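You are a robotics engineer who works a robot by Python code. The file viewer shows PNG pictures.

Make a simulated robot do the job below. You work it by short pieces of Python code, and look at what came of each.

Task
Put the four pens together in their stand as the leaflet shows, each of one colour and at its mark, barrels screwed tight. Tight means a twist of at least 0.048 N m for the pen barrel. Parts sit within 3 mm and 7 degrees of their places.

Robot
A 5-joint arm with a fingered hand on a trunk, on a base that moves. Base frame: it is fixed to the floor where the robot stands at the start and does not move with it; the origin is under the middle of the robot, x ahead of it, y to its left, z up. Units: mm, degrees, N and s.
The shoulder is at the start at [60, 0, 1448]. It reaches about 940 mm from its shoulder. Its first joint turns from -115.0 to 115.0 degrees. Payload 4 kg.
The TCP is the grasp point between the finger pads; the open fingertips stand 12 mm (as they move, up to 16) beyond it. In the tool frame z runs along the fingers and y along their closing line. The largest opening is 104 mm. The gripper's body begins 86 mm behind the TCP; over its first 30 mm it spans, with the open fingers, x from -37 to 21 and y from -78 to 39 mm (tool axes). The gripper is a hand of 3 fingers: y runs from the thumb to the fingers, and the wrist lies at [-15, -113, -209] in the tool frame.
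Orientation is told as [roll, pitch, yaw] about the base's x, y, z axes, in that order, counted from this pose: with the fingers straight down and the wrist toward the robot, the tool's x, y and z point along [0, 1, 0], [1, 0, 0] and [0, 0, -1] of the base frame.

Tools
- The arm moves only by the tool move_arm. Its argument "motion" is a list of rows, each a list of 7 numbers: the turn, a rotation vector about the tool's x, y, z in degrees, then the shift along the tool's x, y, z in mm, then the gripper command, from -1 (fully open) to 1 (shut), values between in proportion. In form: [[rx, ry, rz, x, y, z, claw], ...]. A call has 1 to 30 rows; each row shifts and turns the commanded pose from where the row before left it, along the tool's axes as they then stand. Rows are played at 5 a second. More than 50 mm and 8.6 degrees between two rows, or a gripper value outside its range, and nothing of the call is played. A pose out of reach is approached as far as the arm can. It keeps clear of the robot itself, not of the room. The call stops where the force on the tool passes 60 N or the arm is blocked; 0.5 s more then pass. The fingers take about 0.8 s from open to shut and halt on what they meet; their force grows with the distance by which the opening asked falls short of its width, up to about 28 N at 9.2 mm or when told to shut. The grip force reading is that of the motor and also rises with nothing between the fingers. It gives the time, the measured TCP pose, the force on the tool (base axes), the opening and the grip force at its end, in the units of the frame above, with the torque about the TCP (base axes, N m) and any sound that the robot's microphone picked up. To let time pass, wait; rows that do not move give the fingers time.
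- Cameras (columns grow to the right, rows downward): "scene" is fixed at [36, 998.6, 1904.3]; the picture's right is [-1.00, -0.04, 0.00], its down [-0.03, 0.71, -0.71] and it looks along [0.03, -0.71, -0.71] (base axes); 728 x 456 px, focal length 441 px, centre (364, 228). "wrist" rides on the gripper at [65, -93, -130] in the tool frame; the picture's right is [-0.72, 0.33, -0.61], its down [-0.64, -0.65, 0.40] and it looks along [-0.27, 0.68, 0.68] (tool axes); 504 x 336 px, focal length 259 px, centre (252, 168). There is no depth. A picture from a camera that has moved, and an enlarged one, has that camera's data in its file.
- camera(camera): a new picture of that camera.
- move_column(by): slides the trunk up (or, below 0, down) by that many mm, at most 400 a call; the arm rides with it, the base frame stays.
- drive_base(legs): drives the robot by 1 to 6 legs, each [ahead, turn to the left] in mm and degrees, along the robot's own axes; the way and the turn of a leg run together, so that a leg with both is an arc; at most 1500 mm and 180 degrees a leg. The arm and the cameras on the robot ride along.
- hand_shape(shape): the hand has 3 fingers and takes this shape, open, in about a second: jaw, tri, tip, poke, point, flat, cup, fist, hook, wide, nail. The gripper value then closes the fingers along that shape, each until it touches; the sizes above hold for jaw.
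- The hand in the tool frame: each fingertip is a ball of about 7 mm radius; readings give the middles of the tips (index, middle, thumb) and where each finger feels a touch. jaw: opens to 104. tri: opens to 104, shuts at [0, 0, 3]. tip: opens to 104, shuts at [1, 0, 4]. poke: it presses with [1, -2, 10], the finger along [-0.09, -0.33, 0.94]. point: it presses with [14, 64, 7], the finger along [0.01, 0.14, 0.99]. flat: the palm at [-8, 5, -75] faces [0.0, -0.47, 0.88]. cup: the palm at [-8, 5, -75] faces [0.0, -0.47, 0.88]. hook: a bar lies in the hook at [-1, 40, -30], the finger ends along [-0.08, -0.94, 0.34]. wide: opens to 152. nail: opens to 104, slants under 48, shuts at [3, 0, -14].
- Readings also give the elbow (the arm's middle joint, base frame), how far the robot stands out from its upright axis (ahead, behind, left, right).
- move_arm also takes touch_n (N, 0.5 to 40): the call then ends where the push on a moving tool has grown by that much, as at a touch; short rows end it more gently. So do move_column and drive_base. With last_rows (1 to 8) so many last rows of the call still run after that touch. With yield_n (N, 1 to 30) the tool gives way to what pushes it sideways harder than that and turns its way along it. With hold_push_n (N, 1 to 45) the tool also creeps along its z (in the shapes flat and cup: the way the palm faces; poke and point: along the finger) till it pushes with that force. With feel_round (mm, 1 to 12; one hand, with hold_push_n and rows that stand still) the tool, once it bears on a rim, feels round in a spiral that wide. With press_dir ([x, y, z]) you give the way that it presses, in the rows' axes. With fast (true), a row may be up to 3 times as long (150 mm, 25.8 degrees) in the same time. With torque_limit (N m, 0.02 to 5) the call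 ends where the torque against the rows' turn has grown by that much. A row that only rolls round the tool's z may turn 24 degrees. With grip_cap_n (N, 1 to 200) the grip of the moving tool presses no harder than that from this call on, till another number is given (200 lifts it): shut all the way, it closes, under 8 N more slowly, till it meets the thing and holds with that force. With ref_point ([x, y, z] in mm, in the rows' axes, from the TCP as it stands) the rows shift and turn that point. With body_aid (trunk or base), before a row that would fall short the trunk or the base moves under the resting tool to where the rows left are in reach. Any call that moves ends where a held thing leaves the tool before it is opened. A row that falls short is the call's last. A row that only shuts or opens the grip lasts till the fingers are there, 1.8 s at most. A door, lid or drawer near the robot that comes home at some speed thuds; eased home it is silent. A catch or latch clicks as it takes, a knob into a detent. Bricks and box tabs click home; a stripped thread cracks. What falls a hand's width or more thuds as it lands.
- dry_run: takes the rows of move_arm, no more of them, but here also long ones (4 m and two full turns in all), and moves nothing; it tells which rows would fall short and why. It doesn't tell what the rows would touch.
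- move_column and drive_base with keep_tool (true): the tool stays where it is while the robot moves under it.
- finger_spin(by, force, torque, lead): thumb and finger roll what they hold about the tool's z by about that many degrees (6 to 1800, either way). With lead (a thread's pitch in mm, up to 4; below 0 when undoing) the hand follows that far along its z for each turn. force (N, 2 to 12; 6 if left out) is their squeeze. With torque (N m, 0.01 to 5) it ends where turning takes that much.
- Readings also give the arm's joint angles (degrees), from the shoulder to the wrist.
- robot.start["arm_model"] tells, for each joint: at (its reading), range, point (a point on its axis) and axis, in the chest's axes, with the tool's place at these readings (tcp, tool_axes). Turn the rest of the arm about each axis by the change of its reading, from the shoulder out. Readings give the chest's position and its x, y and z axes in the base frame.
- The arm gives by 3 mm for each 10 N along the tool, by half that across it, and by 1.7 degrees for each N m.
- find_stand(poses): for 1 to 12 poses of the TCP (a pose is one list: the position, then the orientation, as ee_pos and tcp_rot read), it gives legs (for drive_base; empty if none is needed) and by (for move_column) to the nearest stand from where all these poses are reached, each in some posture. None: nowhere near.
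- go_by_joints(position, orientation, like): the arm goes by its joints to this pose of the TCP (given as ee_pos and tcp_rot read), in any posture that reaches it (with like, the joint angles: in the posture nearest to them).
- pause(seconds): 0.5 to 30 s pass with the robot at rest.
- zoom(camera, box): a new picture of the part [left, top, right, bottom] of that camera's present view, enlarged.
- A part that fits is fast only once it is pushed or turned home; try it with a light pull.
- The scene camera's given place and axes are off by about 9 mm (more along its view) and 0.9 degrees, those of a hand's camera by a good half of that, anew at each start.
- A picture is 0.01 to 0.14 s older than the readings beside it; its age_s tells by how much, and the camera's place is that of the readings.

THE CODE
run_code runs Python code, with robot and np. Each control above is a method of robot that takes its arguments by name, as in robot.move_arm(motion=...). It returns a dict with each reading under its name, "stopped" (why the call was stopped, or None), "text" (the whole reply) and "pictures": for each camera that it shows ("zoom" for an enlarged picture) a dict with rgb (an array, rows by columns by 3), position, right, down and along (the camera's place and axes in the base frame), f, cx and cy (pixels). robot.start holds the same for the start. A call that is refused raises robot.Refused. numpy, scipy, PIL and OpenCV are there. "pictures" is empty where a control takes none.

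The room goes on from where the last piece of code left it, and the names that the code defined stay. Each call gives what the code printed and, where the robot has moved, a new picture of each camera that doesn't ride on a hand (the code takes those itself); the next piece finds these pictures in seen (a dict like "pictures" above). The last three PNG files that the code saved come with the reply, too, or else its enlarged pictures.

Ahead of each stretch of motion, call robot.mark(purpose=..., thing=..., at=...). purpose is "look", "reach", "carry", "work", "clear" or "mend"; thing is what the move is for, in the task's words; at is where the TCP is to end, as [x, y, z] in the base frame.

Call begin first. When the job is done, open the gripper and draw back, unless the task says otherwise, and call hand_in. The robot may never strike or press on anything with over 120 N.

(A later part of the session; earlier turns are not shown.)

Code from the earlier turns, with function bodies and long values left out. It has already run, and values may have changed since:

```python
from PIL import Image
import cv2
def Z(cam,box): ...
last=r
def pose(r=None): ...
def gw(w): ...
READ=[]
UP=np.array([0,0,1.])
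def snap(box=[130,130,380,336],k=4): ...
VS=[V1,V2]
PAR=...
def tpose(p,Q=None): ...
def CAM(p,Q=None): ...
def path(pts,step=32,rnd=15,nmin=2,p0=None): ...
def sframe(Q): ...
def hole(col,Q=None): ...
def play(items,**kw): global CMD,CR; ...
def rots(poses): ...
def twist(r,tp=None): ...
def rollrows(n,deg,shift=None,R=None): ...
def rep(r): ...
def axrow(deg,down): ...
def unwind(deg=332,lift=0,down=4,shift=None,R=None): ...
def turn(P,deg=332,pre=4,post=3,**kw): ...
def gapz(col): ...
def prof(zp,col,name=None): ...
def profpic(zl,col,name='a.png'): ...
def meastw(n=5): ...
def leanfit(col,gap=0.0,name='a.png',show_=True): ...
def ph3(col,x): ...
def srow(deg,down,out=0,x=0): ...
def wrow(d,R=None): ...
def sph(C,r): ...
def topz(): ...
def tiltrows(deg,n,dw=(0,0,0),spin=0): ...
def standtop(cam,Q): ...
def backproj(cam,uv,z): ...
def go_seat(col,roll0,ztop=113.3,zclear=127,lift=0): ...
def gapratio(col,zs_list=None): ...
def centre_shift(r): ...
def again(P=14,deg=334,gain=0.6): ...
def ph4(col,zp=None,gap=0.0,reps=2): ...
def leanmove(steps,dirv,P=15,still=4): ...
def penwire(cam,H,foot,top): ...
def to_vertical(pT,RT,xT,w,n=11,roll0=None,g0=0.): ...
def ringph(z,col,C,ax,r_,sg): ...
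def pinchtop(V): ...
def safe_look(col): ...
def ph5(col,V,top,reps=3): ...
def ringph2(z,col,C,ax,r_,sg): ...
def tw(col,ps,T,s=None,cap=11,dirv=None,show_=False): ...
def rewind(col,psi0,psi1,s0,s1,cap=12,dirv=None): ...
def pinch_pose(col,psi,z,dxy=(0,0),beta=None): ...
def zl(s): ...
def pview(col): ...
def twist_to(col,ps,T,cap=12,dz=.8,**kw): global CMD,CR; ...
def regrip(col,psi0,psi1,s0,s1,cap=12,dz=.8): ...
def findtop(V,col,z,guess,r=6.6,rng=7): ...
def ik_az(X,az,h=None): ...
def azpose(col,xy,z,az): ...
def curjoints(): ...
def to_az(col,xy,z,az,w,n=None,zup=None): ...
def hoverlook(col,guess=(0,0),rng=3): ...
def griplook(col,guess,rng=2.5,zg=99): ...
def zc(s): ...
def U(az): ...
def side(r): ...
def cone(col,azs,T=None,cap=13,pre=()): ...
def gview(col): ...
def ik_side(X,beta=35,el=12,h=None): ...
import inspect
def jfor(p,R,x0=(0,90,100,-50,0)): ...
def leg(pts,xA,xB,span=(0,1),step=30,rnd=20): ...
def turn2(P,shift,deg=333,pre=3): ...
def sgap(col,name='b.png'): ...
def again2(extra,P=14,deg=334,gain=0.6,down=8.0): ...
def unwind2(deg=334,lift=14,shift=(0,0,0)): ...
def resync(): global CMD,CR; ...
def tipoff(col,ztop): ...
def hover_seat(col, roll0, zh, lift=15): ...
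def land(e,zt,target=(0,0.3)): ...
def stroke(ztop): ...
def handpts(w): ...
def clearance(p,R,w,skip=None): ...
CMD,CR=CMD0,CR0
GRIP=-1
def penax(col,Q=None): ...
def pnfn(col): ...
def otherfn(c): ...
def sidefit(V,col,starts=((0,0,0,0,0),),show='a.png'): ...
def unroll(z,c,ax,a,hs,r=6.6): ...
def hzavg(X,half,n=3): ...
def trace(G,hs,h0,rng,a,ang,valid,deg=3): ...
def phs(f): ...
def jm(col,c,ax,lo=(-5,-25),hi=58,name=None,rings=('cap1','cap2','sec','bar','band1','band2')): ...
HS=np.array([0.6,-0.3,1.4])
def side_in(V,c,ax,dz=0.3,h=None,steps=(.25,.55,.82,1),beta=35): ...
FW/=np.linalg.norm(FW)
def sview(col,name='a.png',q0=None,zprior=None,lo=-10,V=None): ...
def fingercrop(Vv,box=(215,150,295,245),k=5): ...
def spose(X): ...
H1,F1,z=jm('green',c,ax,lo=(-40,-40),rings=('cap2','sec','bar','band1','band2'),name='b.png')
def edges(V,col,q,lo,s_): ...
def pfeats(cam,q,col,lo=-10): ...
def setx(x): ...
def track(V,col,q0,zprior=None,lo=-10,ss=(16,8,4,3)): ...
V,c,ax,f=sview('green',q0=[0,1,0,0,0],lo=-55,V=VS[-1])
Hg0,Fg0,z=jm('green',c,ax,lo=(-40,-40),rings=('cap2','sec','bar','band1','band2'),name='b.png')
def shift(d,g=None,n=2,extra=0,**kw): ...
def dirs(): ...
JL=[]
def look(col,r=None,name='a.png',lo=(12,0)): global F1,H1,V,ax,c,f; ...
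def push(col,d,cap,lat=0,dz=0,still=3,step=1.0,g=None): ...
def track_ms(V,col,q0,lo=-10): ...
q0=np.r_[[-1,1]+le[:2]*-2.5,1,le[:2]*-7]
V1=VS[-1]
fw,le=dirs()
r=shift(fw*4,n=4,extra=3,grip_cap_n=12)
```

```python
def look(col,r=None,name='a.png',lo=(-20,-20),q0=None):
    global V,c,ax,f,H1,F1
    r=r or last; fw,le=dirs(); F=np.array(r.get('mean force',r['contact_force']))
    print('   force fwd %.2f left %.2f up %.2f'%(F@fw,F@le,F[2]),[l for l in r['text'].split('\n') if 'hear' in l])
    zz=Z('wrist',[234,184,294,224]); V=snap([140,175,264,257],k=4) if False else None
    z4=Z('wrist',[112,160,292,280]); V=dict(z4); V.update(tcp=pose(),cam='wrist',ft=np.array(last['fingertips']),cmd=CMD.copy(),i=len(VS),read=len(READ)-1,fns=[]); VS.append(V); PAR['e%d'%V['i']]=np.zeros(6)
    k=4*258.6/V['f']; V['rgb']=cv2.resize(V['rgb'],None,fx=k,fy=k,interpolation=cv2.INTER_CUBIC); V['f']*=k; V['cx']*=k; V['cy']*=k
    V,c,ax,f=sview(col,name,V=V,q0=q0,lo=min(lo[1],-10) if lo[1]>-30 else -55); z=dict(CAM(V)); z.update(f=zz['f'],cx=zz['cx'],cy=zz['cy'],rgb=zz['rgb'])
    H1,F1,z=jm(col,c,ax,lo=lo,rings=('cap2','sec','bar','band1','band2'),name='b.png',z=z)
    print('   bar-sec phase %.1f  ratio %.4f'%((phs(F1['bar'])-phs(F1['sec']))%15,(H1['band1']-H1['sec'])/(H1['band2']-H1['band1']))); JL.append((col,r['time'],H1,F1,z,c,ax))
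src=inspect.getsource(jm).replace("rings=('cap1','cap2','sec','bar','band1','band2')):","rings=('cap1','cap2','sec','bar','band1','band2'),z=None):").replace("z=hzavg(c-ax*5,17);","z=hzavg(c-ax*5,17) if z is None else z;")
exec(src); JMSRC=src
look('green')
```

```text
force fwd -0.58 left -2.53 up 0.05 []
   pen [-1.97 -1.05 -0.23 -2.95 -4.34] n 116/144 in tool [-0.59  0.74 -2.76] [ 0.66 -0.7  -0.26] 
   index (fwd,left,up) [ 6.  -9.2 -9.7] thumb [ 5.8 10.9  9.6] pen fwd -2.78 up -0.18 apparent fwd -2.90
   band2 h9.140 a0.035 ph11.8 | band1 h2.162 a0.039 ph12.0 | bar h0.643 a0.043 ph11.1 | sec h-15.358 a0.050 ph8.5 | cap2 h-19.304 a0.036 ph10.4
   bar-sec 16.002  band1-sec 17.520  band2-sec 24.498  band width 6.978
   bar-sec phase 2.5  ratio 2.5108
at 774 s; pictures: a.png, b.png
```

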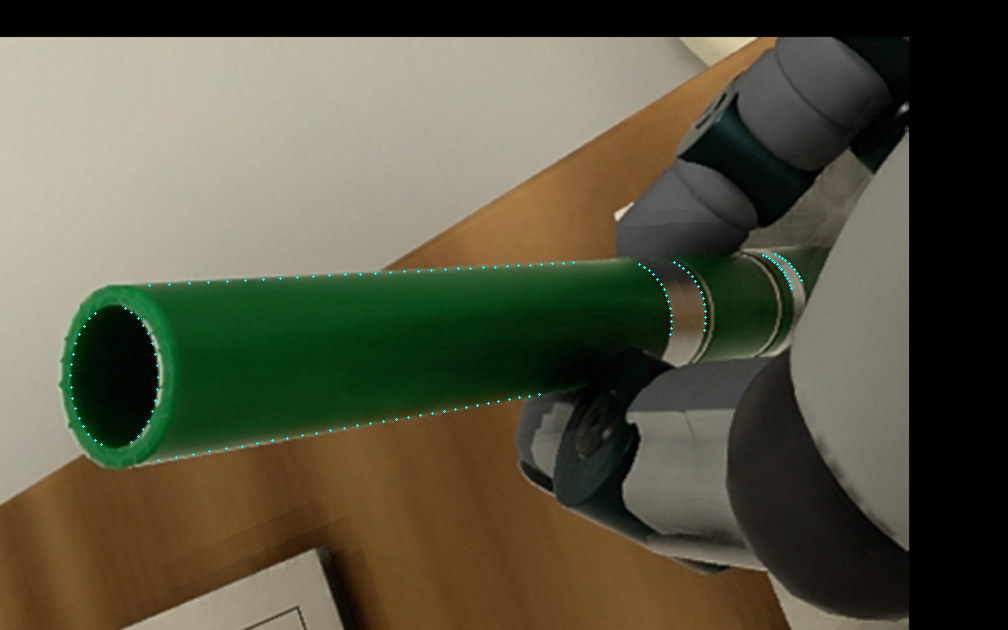

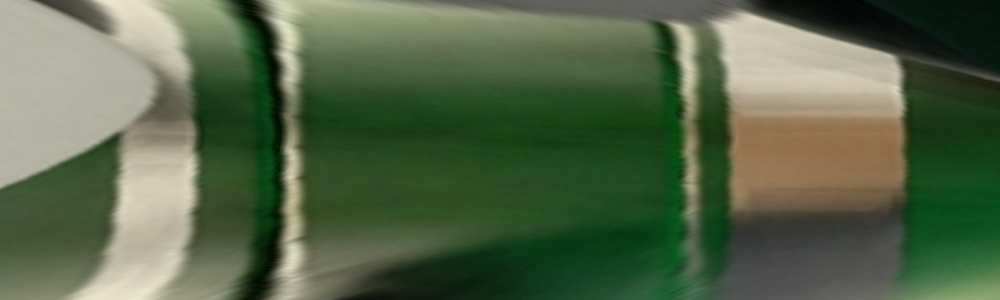

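```python
fw,le=dirs(); r=shift(fw*3,n=3,extra=3,grip_cap_n=18); look('green',r,q0=PAR['pn']+np.r_[0,0,0,fw[:2]*1.5])
```

```text
t 778.1 pos [548.0, -120.5, 864.4] rot [68.1, 49.7, -127.5] F [0.1, -1.0, 1.2] w 17.0 gf 18.4  
   tips [3.4, 11.0, 3.0] [0.1, -12.3, 0.7] touch [[0.0, 10.2, -0.1], None, [3.5, -11.1, -4.6]] T [-0.16, 0.08, 0.0] ['mean force: [-0.41, -0.25, 1.43]']
   force fwd -0.17 left -0.45 up 1.43 []
   pen [-1.67 -2.67  0.29 -2.85 -5.71] n 117/144 in tool [-0.68  1.38 -5.12] [ 0.68 -0.69 -0.25] 
   index (fwd,left,up) [ 9.  -7.7 -5.9] thumb [ 5.7 10.8  8.5] pen fwd -5.04 up -0.13 apparent fwd -5.12
   band2 h9.164 a0.040 ph10.4 | band1 h2.171 a0.037 ph9.9 | bar h0.641 a0.040 ph9.5 | sec h-15.313 a0.052 ph7.2 | cap2 h-19.059 a0.038 ph9.4
   bar-sec 15.954  band1-sec 17.484  band2-sec 24.477  band width 6.993
   bar-sec phase 2.3  ratio 2.5002
at 778 s; pictures: scene, a.png, b.png
```

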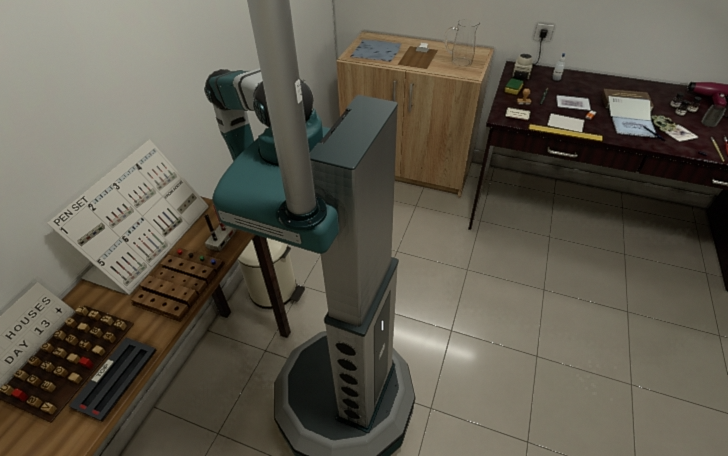

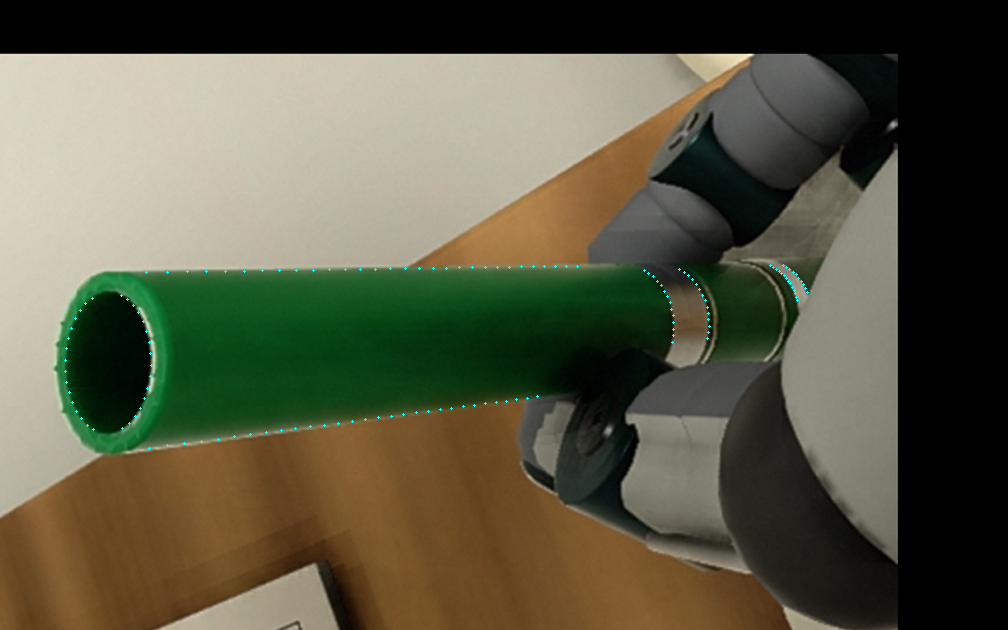

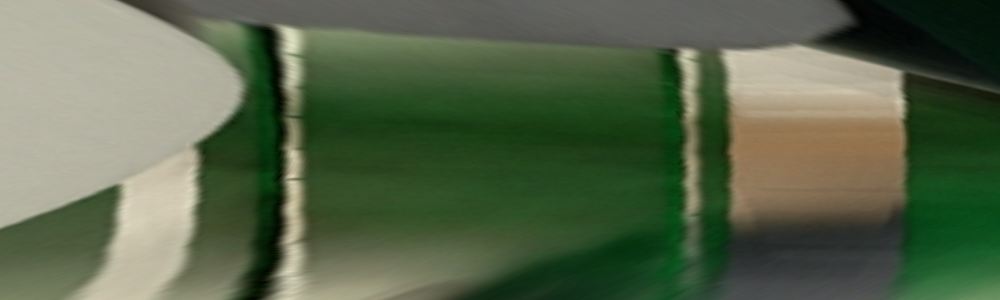

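```python
def est(r=None):
    r=r or last; t,R=tpose(V); l=np.cross(ax,f); P=[t+R@np.array(r['touch'][k])-c for k in(0,2) if r['touch'][k] is not None]
    if len(P)<2: print('   one touch only'); return
    co=[np.array([p@f,p@l,p@ax]) for p in P]; al=[np.degrees(np.arctan2(q[0],abs(q[1]))) for q in co]; s=co[1][2]-co[0][2]; d=co[1][1]-co[0][1]
    F=np.array(r.get('mean force',r['contact_force'])); C=-(np.array(r['torque'])@f)*1000; yl,ya=-R[:,1]@l,-R[:,1]@ax
    G,T=np.linalg.solve([[s,-d],[yl,ya]],[C,r['finger_force']]); am=np.radians(np.mean(al))
    print('   touch idx',np.round(co[0],1),'thumb',np.round(co[1],1),'alpha',np.round(al),'couple %.0f G %.1f T %.1f  twist est %.3f'%(C,G,T,6.4e-3*(G*np.sin(am)-F@f/2*np.cos(am))))
est()
fw,le=dirs(); r=shift(fw*2,n=2,extra=4,grip_cap_n=24); look('green',r,q0=PAR['pn']+np.r_[0,0,0,le[:2]*-1.5]); est()
```

```text
touch idx [ 4.9 -5.7 -6.9] thumb [ 1.9  6.5 11.3] alpha [41. 17.] couple 176 G 16.2 T 9.7  twist est 0.051
t 779.4 pos [548.7, -121.3, 864.5] rot [68.2, 49.6, -127.4] F [1.3, 2.6, 0.6] w 15.3 gf 23.8  
   tips [2.5, 10.3, 2.8] [-0.7, -10.9, 0.7] touch [[-0.8, 9.1, -2.2], None, [2.7, -10.2, -6.2]] T [-0.24, 0.06, 0.0] ['mean force: [0.63, 0.93, 1.01]']
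   force fwd -0.07 left 1.12 up 1.01 []
   pen [-1.51 -2.44  0.75 -3.16 -6.07] n 109/144 in tool [-1.52  1.61 -6.38] [ 0.69 -0.68 -0.25] 
   index (fwd,left,up) [10.  -6.8 -5.5] thumb [ 6.9 10.3  7.3] pen fwd -6.51 up -0.53 apparent fwd -6.86
   band2 h9.168 a0.033 ph9.0 | band1 h2.171 a0.034 ph9.2 | bar h0.651 a0.040 ph8.4 | sec h-15.273 a0.055 ph7.0 | cap2 h-19.024 a0.093 ph7.9
   bar-sec 15.924  band1-sec 17.443  band2-sec 24.441  band width 6.997
   bar-sec phase 1.4  ratio 2.4929
   touch idx [ 4.2 -5.  -5.7] thumb [ 1.6  6.  10.9] alpha [40. 15.] couple 229 G 21.6 T 11.7  twist est 0.064
at 779 s; pictures: scene, a.png, b.png
```

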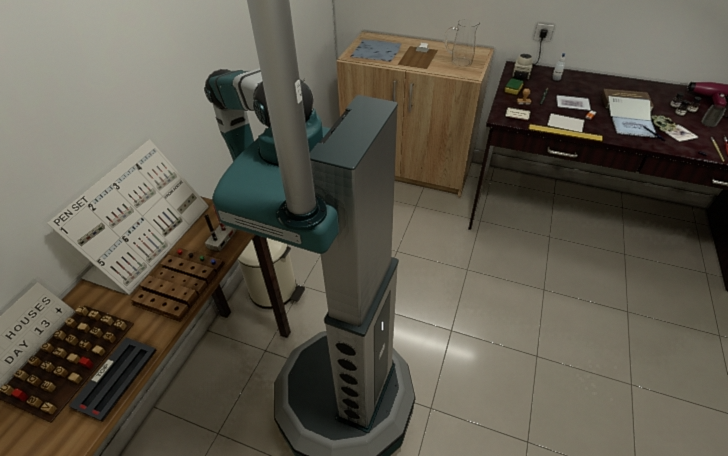

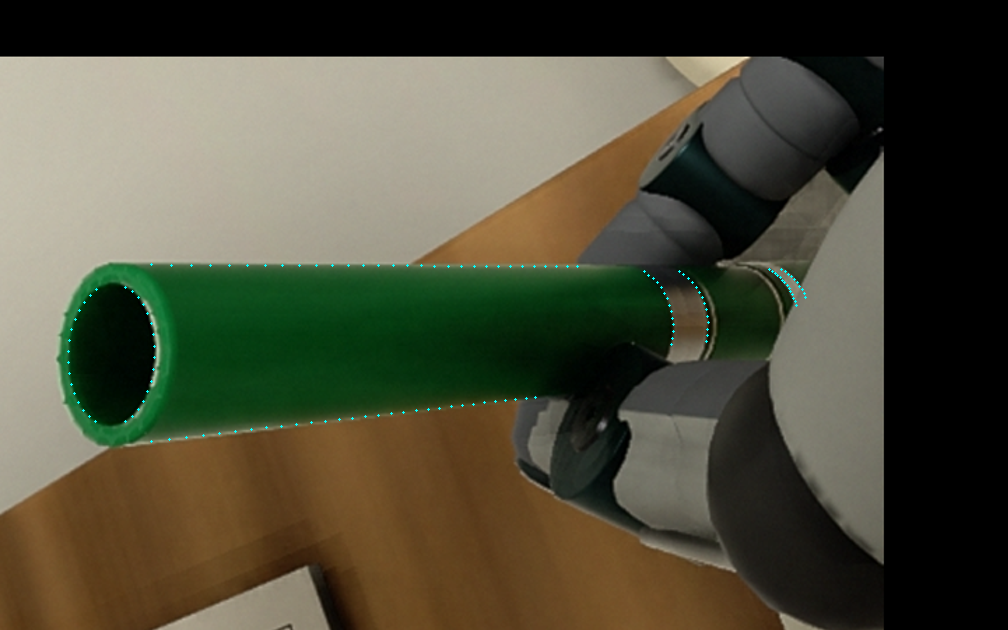

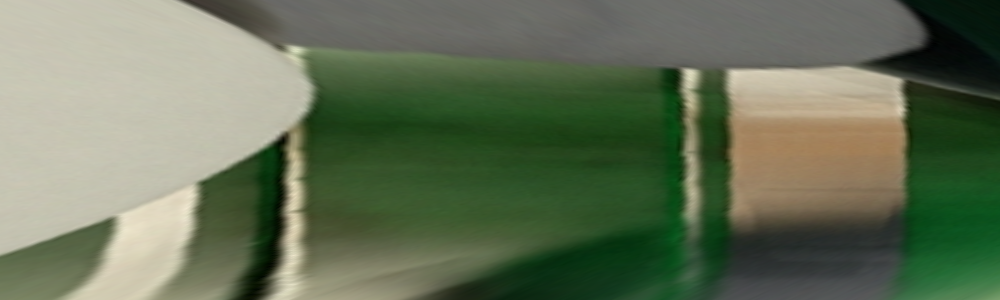

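```python
fw,le=dirs(); r=shift(fw*5,n=4,extra=4,grip_cap_n=24); look('green',r,q0=PAR['pn']+np.r_[fw[:2]*3,0,fw[:2]*3],lo=(8,-15)); est()
Image.fromarray(np.clip(JL[-1][4]['rgb']*1.8,0,255).astype(np.uint8)).resize((1008,672)).save('c.png')
```

```text
t 781.5 pos [553.9, -123.8, 865.6] rot [68.1, 49.7, -127.3] F [0.1, -0.8, 3.4] w 11.2 gf 23.6  
   tips [2.4, 1.0, -0.2] [-2.4, -5.4, -1.4] touch [[0.1, 3.4, -5.7], None, [3.3, -12.1, -18.4]] T [-0.12, 0.04, -0.01] ['mean force: [1.43, 2.52, 1.52]']
   force fwd -0.40 left 2.87 up 1.52 []
   pen [-4.06 -1.4   0.22 -4.64 -4.66] n 97/144 in tool [ -3.79   3.41 -14.05] [ 0.67 -0.69 -0.28] 
   index (fwd,left,up) [15.2  1.6  1.9] thumb [12.2  8.9  3.4] pen fwd -14.42 up -0.88 apparent fwd -14.91
   band2 h9.060 a0.045 ph2.1 | band1 h2.047 a0.050 ph2.4 | bar h0.625 a0.051 ph1.8 | sec h-15.039 a0.097 ph12.2 | cap2 h-17.211 a0.293 ph2.5
   bar-sec 15.665  band1-sec 17.086  band2-sec 24.100  band width 7.014
   bar-sec phase 4.5  ratio 2.4362
   touch idx [ 9.2 -0.2  0.2] thumb [-1.2  5.7 16.6] alpha [ 89. -12.] couple 119 G 14.2 T 19.3  twist est 0.057
at 781 s; pictures: scene, a.png, b.png, c.png
```

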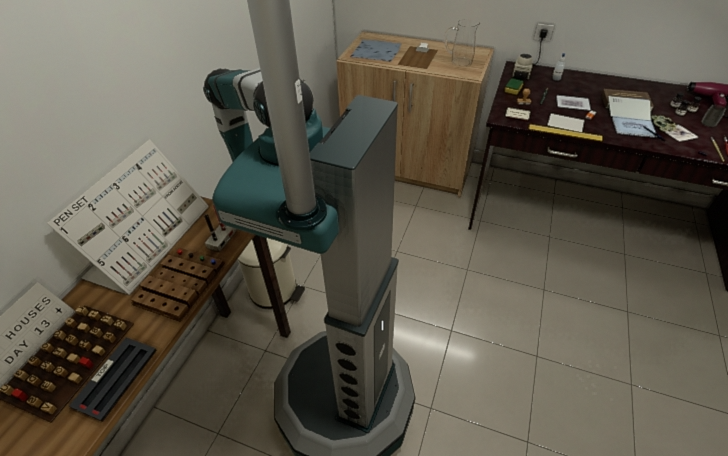

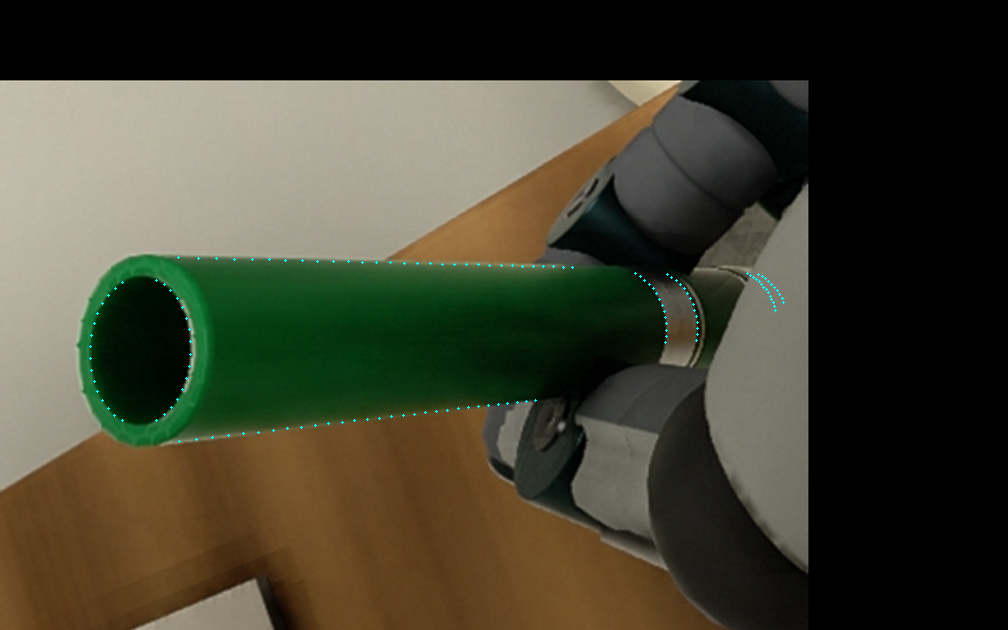

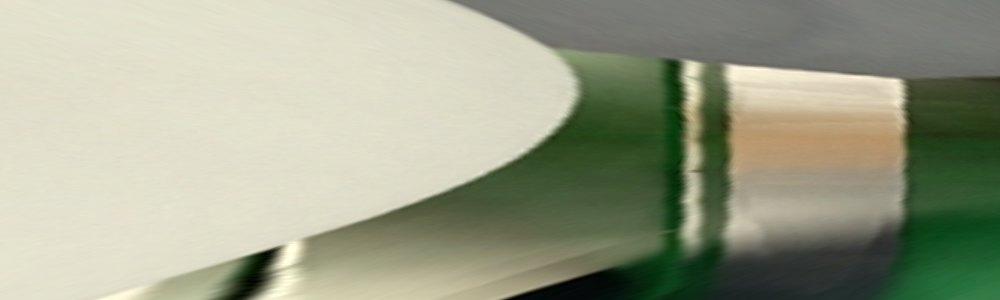

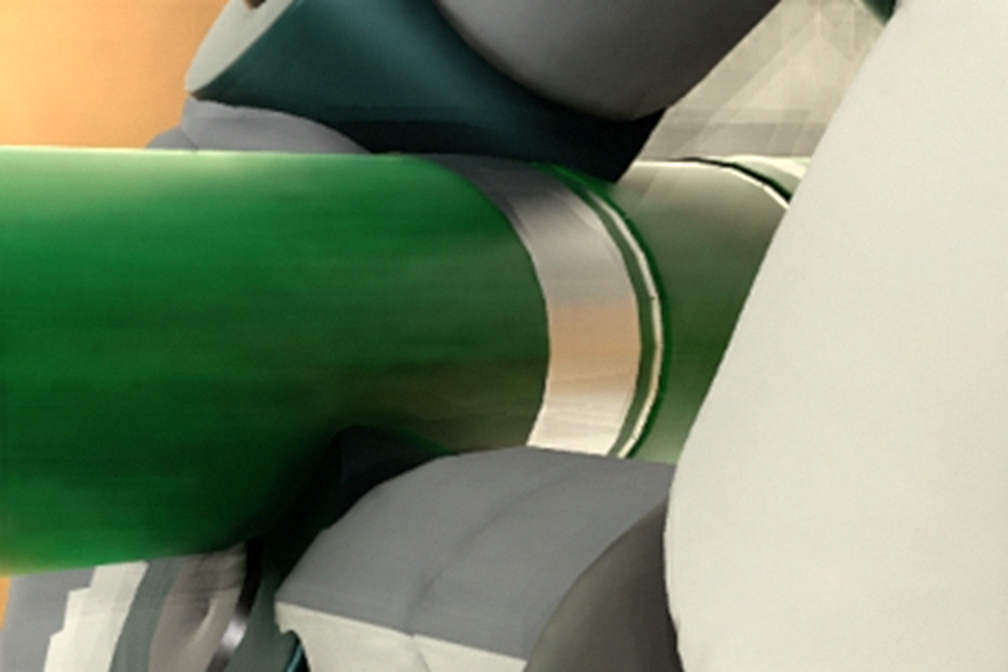

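```python
fw,le=dirs(); X0=CMD+CR@HS
robot.mark(purpose='clear',thing='green pen barrel',at=(CMD-fw*15.5).tolist())
r=play([(None,gw(39))]+[(spose(X0-fw*d),gw(39)) for d in(4,10,15.5)])
look('green',r,q0=[0,1,0,0,0],lo=(-40,-40)); 
print({k:round(phs(v),1) for k,v in Fg0.items()},{k:round(v,3) for k,v in Hg0.items()})
```

```text
t 784.3 pos [541.8, -115.9, 863.9] rot [67.9, 49.9, -127.8] F [0.3, -0.6, 1.3] w 40.2 gf 0.0  
   tips [0.1, 26.9, 4.7] [-0.6, -26.5, 3.0] touch None T [-0.02, 0.0, -0.02] []
   force fwd 0.61 left -0.29 up 1.30 []
   pen [ 0.89  1.78  0.14  0.13 -0.08] n 117/156 in tool [-1.7  -1.4   2.71] [ 0.6  -0.77 -0.24] 
   index (fwd,left,up) [  2.5 -18.9 -21.1] thumb [ 0.7 15.5 19.8] pen fwd 1.88 up -0.59 apparent fwd 1.47
   band2 h9.172 a0.031 ph11.1 | band1 h2.165 a0.042 ph11.3 | bar h0.626 a0.039 ph10.8 | sec h-15.363 a0.042 ph10.5 | cap2 h-19.239 a0.036 ph13.0
   bar-sec 15.990  band1-sec 17.528  band2-sec 24.535  band width 7.007
   bar-sec phase 0.3  ratio 2.5014
{'band2': np.float64(12.9), 'band1': np.float64(13.3), 'bar': np.float64(12.6), 'sec': np.float64(9.7), 'cap2': np.float64(13.1)} {'band2': np.float64(9.214), 'band1': np.float64(2.205), 'bar': np.float64(0.657), 'sec': np.float64(-15.374), 'cap2': np.float64(-19.269)}
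at 784 s; pictures: scene, a.png, b.png
```

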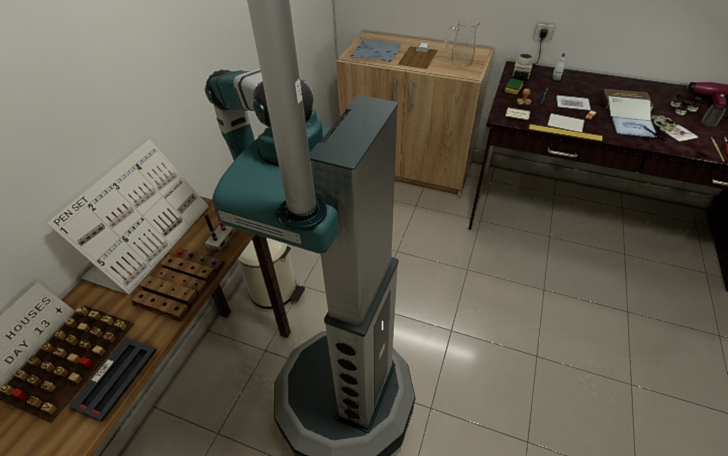

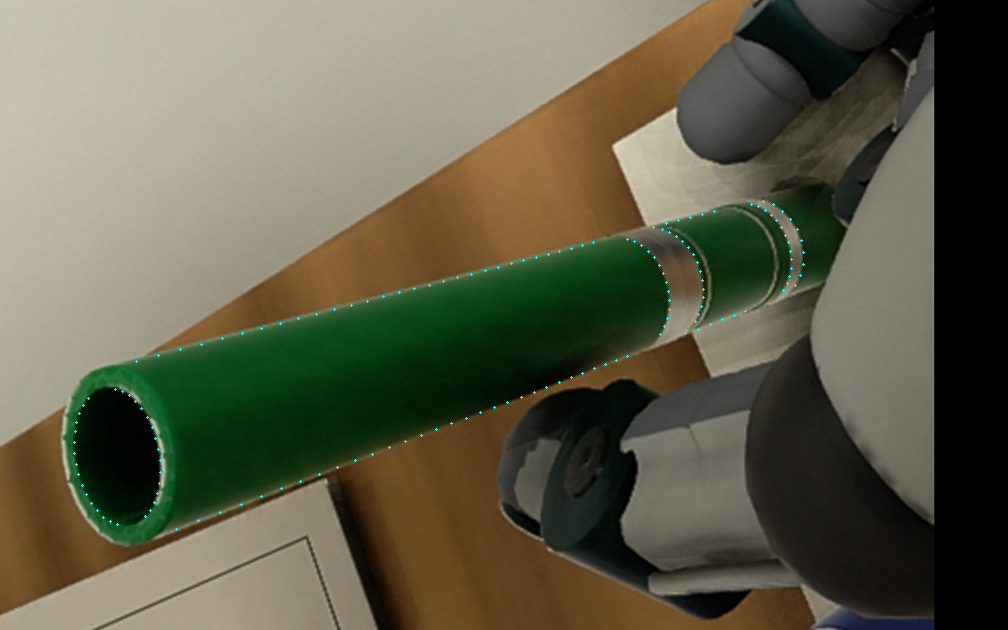

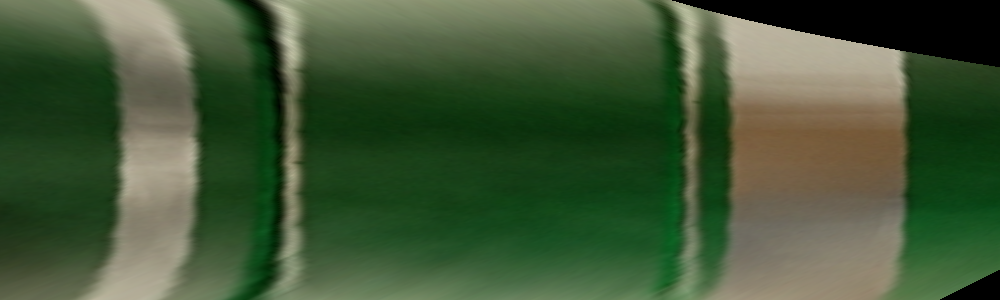

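```python
robot.mark(purpose='work',thing='green pen barrel',at=(CMD+fw*8).tolist())
Hg1,Fg1=dict(H1),dict(F1); fw,le=dirs()
r=shift(fw*0.5+le*0.8-UP*2.5,g=1,n=1,extra=3,grip_cap_n=27)
look('green',r,q0=np.r_[-3,-1,0.5,-5,-4],lo=(5,-15)); est()
```

```text
t 786.8 pos [543.7, -117.5, 862.2] rot [68.3, 49.8, -127.7] F [3.0, -1.0, 0.1] w 9.1 gf 27.1  
   tips [2.0, 3.9, 2.5] [-7.4, -7.7, -0.5] touch [[1.3, 4.0, 1.0], None, [-3.5, -7.2, -4.4]] T [0.0, 0.01, -0.04] ['mean force: [2.77, -2.8, 0.32]']
   force fwd 3.91 left -0.51 up 0.32 []
   pen [-4.12  2.65  3.56 -5.65  1.49] n 101/144 in tool [ 0.87 -4.   -5.72] [ 0.59 -0.73 -0.34] 
   index (fwd,left,up) [ 7.7 -3.1 -7.9] thumb [ 0.4  9.7 -3.9] pen fwd -4.54 up 5.37 apparent fwd -1.68
   band2 h9.105 a0.048 ph11.2 | band1 h2.114 a0.060 ph11.1 | bar h0.689 a0.056 ph10.3 | sec h-15.287 a0.074 ph10.3 | cap2 h-19.433 a0.051 ph7.9
   bar-sec 15.976  band1-sec 17.401  band2-sec 24.392  band width 6.991
   bar-sec phase 15.0  ratio 2.4890
   touch idx [ 6.1 -3.3 -7.9] thumb [-1.   5.4 -0.7] alpha [ 62. -11.] couple 10 G 21.7 T 16.8  twist est 0.049
at 787 s; pictures: scene, a.png, b.png
```

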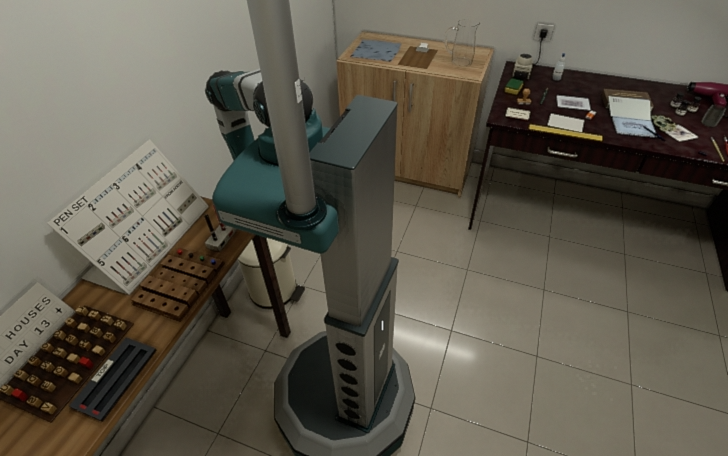

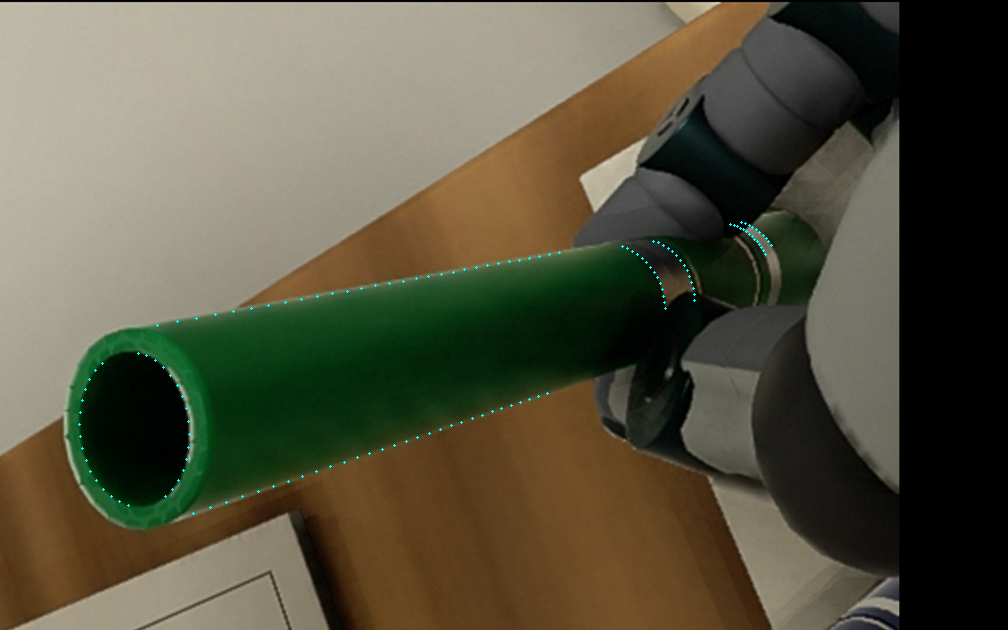

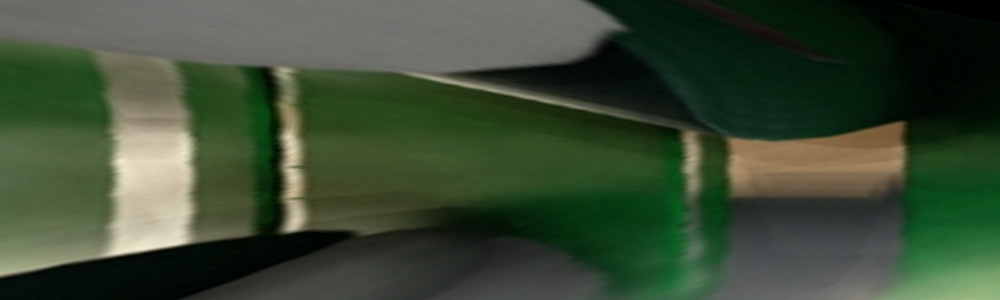

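```python
fw,le=dirs(); X0=CMD+CR@HS; XOFF=X0-fw*0.5+UP*2.5-hole('green'); print('cmd offset for the joint',XOFF)
def fwd_at(X):
    R=spose(X)[1]; v=np.cross(UP,R[:,1]); v/=np.linalg.norm(v); return v*np.sign(v@R[:,2])
def next_pen(col,back=27,dz=0,stop=0,w=39,pre=True):
    X0=CMD+CR@HS; X1=hole(col)+XOFF+[0,0,dz]; o,n,t=sframe(PAR); n=n*np.sign(n@dirs()[0])
    depth=lambda X:(X-hole(col)-XOFF)@n
    A=X0-dirs()[0]*(back+depth(X0))/(dirs()[0]@n); B=X1-fwd_at(X1)*back/(fwd_at(X1)@n); A[2]=B[2]=X1[2]+1
    PP,s=path([A,B,X1-fwd_at(X1)*stop],step=16,rnd=10,p0=X0); poses=[spose(p) for p in PP]
    print('min clearance',np.min([clearance(p,R,w) for p,R in poses[2:-2]],0),len(poses))
    return play(([(None,gw(w))] if pre else [])+[(p,gw(w)) for p in poses])
robot.mark(purpose='reach',thing='red pen barrel',at=spose(hole('red')+XOFF)[0].tolist())
r=next_pen('red',dz=-0.5)
look('red',r,q0=[0,1,0,0,0],lo=(-40,-40)); Hr0,Fr0=dict(H1),dict(F1)
```

```text
cmd offset for the joint [-0.25  1.74 38.07]
min clearance [ 6. 10. 26.] 13
t 790.7 pos [572.3, -18.8, 863.9] rot [68.1, 49.8, -115.8] F [0.3, -0.5, -0.2] w 40.2 gf 0.0  
   tips [-0.7, 27.4, 3.8] [0.1, -28.9, 3.2] touch None T [0.02, 0.0, 0.01] []
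   force fwd 0.49 left -0.32 up -0.20 []
   pen [-0.02  1.92 -0.2   0.38 -0.04] n 111/156 in tool [0.22 0.04 2.67] [ 0.6  -0.77 -0.23] 
   index (fwd,left,up) [  0.7 -16.6 -21.8] thumb [ 0.4 18.8 22. ] pen fwd 2.57 up -0.52 apparent fwd 2.20
   band2 h9.266 a0.029 ph1.9 | band1 h2.277 a0.032 ph1.6 | bar h0.722 a0.038 ph1.6 | sec h-15.563 a0.042 ph14.4 | cap2 h-19.421 a0.028 ph13.8
   bar-sec 16.285  band1-sec 17.840  band2-sec 24.828  band width 6.988
   bar-sec phase 2.1  ratio 2.5529
at 791 s; pictures: scene, a.png, b.png
```

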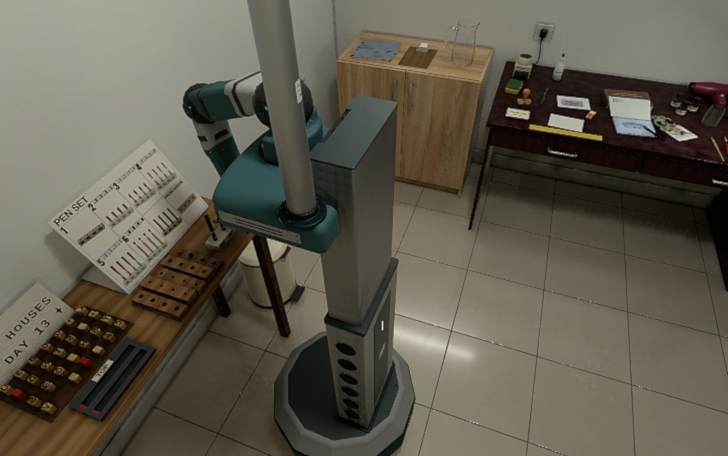

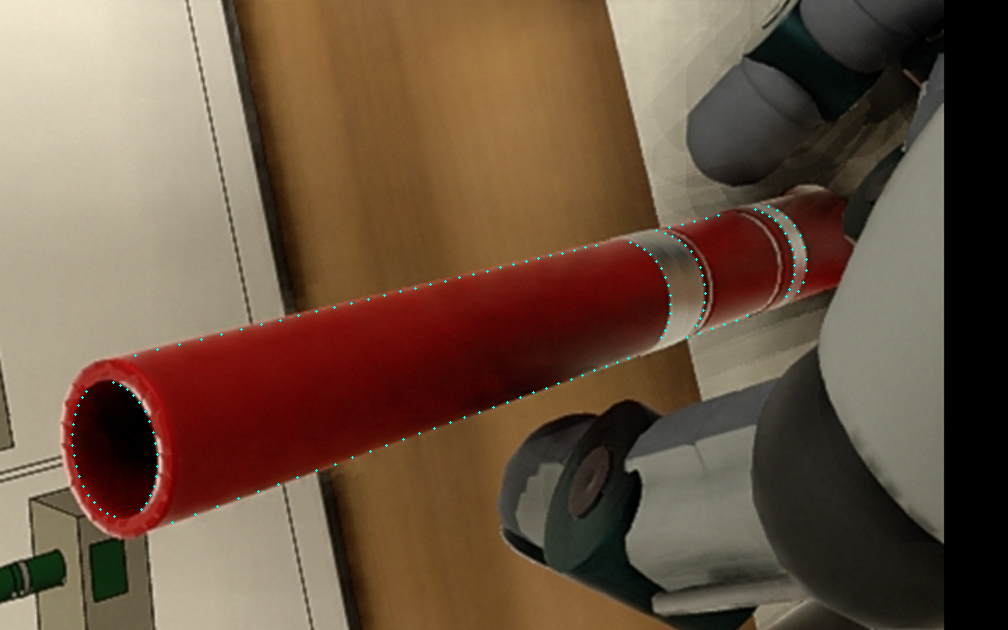

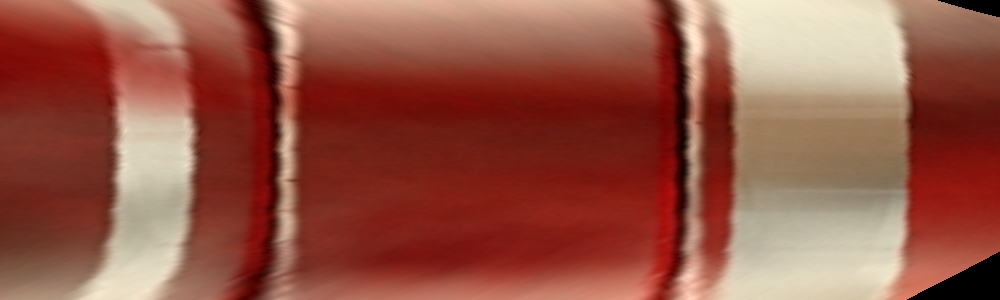

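```python
robot.mark(purpose='work',thing='red pen barrel',at=(CMD+dirs()[0]*10).tolist())
fw,le=dirs(); r=shift(fw*2.0-le*0.8,g=1,n=1,extra=3,grip_cap_n=12)
look('red',r,q0=np.r_[np.array([0,1.9])-fw[:2]*3-le[:2]*2,0.3,-fw[:2]*4-le[:2]*4],lo=(-15,-20)); est()
```

```text
t 792.9 pos [573.5, -23.5, 862.7] rot [68.1, 49.7, -115.9] F [-0.3, -2.1, 0.0] w 20.0 gf 12.2  
   tips [1.3, 14.3, 3.1] [-0.7, -12.0, 1.3] touch [[-2.2, 13.8, 3.4], None, [2.3, -11.1, -5.4]] T [-0.13, 0.05, -0.05] ['mean force: [0.24, -1.73, 0.15]']
   force fwd 0.98 left -1.45 up 0.15 []
   pen [-4.66 -1.75  1.91 -5.72 -3.56] n 107/144 in tool [ 1.03 -0.33 -3.49] [ 0.64 -0.69 -0.33] 
   index (fwd,left,up) [  6.   -8.6 -12.1] thumb [ 3.5 11.   5.4] pen fwd -2.65 up 2.03 apparent fwd -1.48
   band2 h9.221 a0.042 ph1.8 | band1 h2.235 a0.051 ph1.4 | bar h0.762 a0.048 ph1.2 | sec h-15.523 a0.052 ph13.9 | cap2 h-19.582 a0.052 ph13.9
   bar-sec 16.285  band1-sec 17.758  band2-sec 24.744  band width 6.986
   bar-sec phase 2.3  ratio 2.5420
   touch idx [  4.7  -6.  -14.1] thumb [-1.1  6.4  8.9] alpha [ 38. -10.] couple 140 G 10.0 T 7.2  twist est 0.012
at 793 s; pictures: scene, a.png, b.png
```

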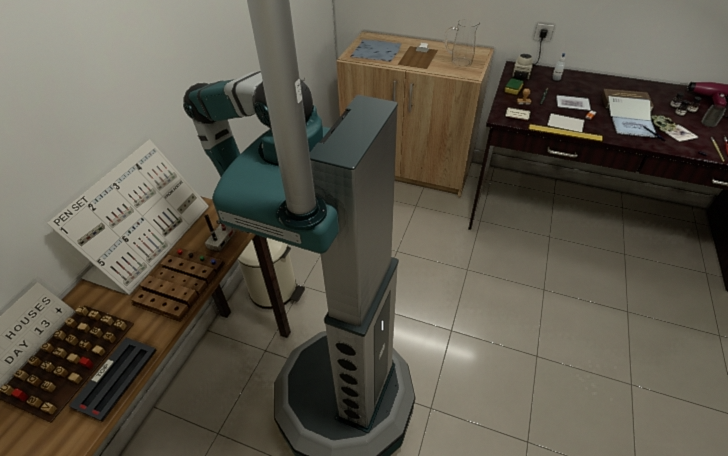

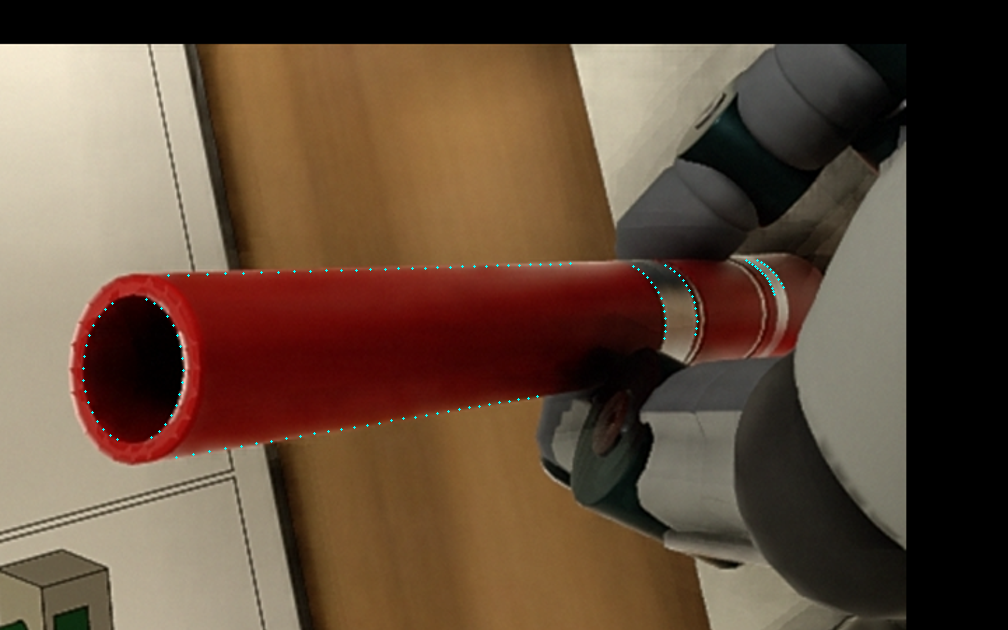

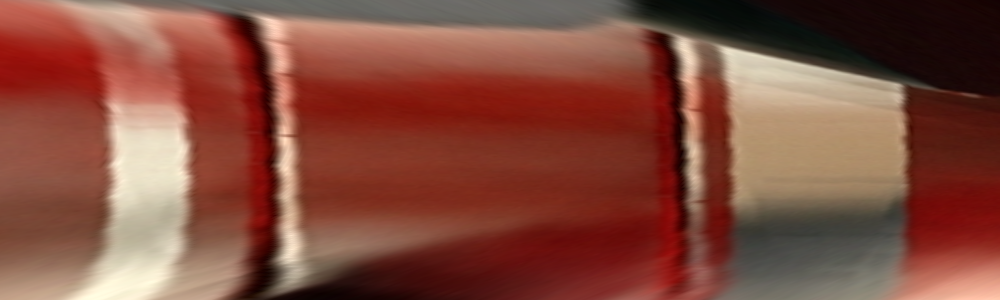

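```python
fw,le=dirs(); r=shift(fw*4.5,n=3,extra=3,grip_cap_n=12)
look('red',r,q0=PAR['pn']+np.r_[fw[:2]*3,0,fw[:2]*3],lo=(-10,-20)); est()
```

```text
t 795.1 pos [579.1, -23.2, 862.6] rot [68.2, 49.7, -115.6] F [-0.9, -1.6, -0.2] w 18.5 gf 12.4  
   tips [1.4, 13.8, 2.5] [-0.7, -12.0, 1.3] touch [[-1.4, 12.7, 1.6], None, [3.4, -9.9, -4.8]] T [-0.14, 0.07, -0.03] ['mean force: [-0.9, 0.49, 0.12]']
   force fwd -1.02 left 0.05 up 0.12 []
   pen [-0.99 -1.53  1.48 -1.54 -4.93] n 111/144 in tool [ 0.93  0.12 -4.48] [ 0.67 -0.7  -0.25] 
   index (fwd,left,up) [  6.7  -8.3 -11. ] thumb [ 4.8 11.1  6. ] pen fwd -3.87 up 1.66 apparent fwd -2.73
   band2 h9.255 a0.040 ph3.0 | band1 h2.277 a0.041 ph3.6 | bar h0.745 a0.032 ph2.7 | sec h-15.520 a0.045 ph6.9 | cap2 h-19.445 a0.042 ph1.0
   bar-sec 16.265  band1-sec 17.797  band2-sec 24.775  band width 6.978
   bar-sec phase 10.8  ratio 2.5504
   touch idx [  4.9  -5.9 -11.9] thumb [0.6 5.4 8.8] alpha [39.  6.] couple 156 G 11.1 T 6.4  twist est 0.030
at 795 s; pictures: scene, a.png, b.png
```

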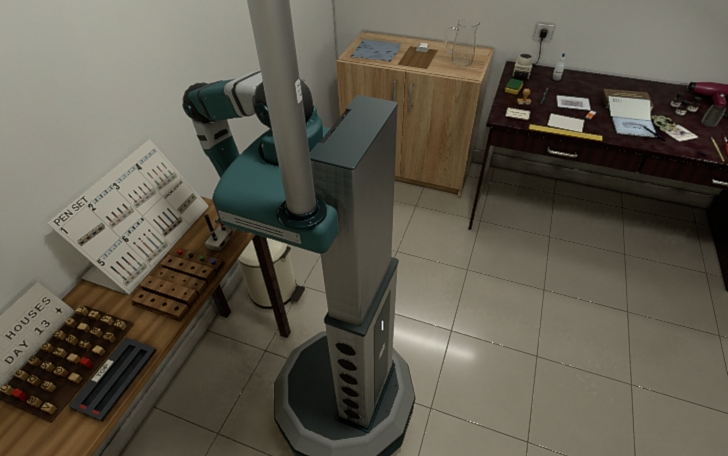

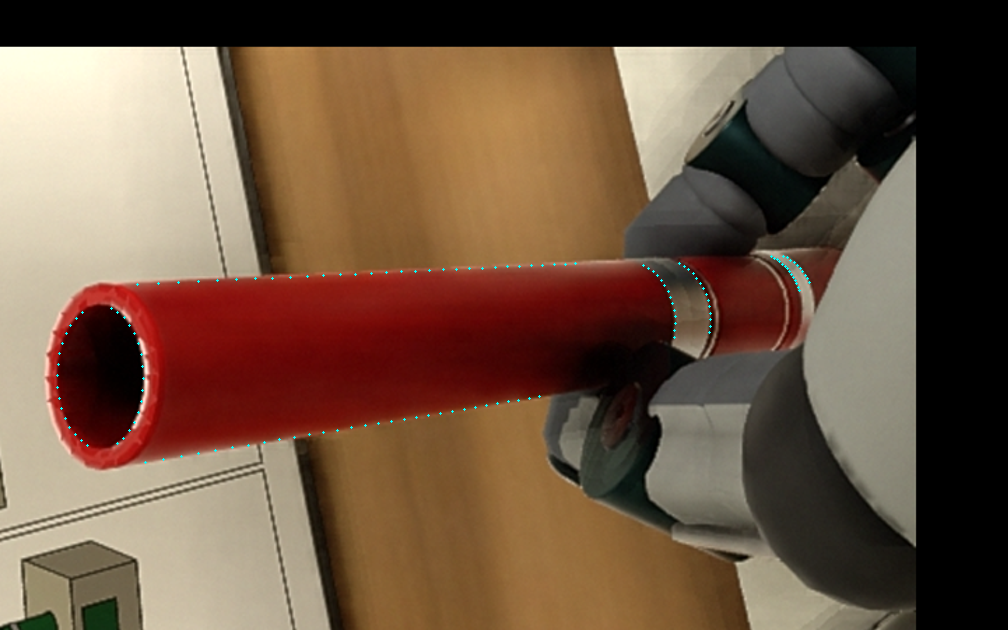

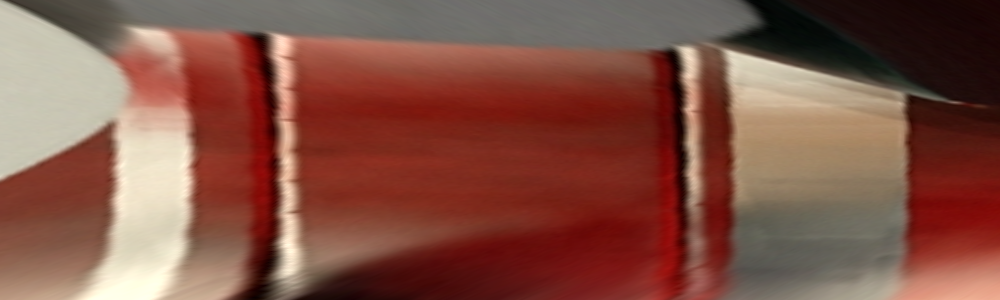

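```python
fw,le=dirs(); r=shift(fw*2.5,n=3,extra=3,grip_cap_n=18)
look('red',r,q0=PAR['pn']+np.r_[0,0,0,le[:2]*-1.5],lo=(0,-15)); est()
```

```text
t 796.8 pos [582.7, -24.4, 862.7] rot [68.2, 49.6, -115.5] F [4.9, 1.9, 2.1] w 13.2 gf 17.9  
   tips [1.5, 6.0, 1.4] [-1.7, -7.9, 1.6] touch [[-0.9, 7.8, -6.2], None, [1.0, -12.1, -13.7]] T [-0.15, 0.09, -0.08] ['mean force: [3.95, 3.76, 0.83]']
   force fwd 1.92 left 5.11 up 0.83 []
   pen [-4.74 -0.82  1.16 -6.27 -4.12] n 96/144 in tool [ -1.87   0.42 -12.16] [ 0.65 -0.68 -0.33] 
   index (fwd,left,up) [13.6 -1.9 -6.2] thumb [12.3 10.3  1.2] pen fwd -11.67 up 2.56 apparent fwd -10.35
   band2 h9.145 a0.050 ph12.3 | band1 h2.159 a0.049 ph12.4 | bar h0.770 a0.053 ph11.8 | sec h-15.320 a0.082 ph14.8 | cap2 h-17.105 a0.024 ph3.6
   bar-sec 16.089  band1-sec 17.479  band2-sec 24.465  band width 6.986
   bar-sec phase 12.1  ratio 2.5019
   touch idx [ 5.7 -4.1 -6.4] thumb [-0.1  6.9 10.9] alpha [54. -0.] couple 179 G 16.1 T 9.0  twist est 0.042
at 797 s; pictures: scene, a.png, b.png
```

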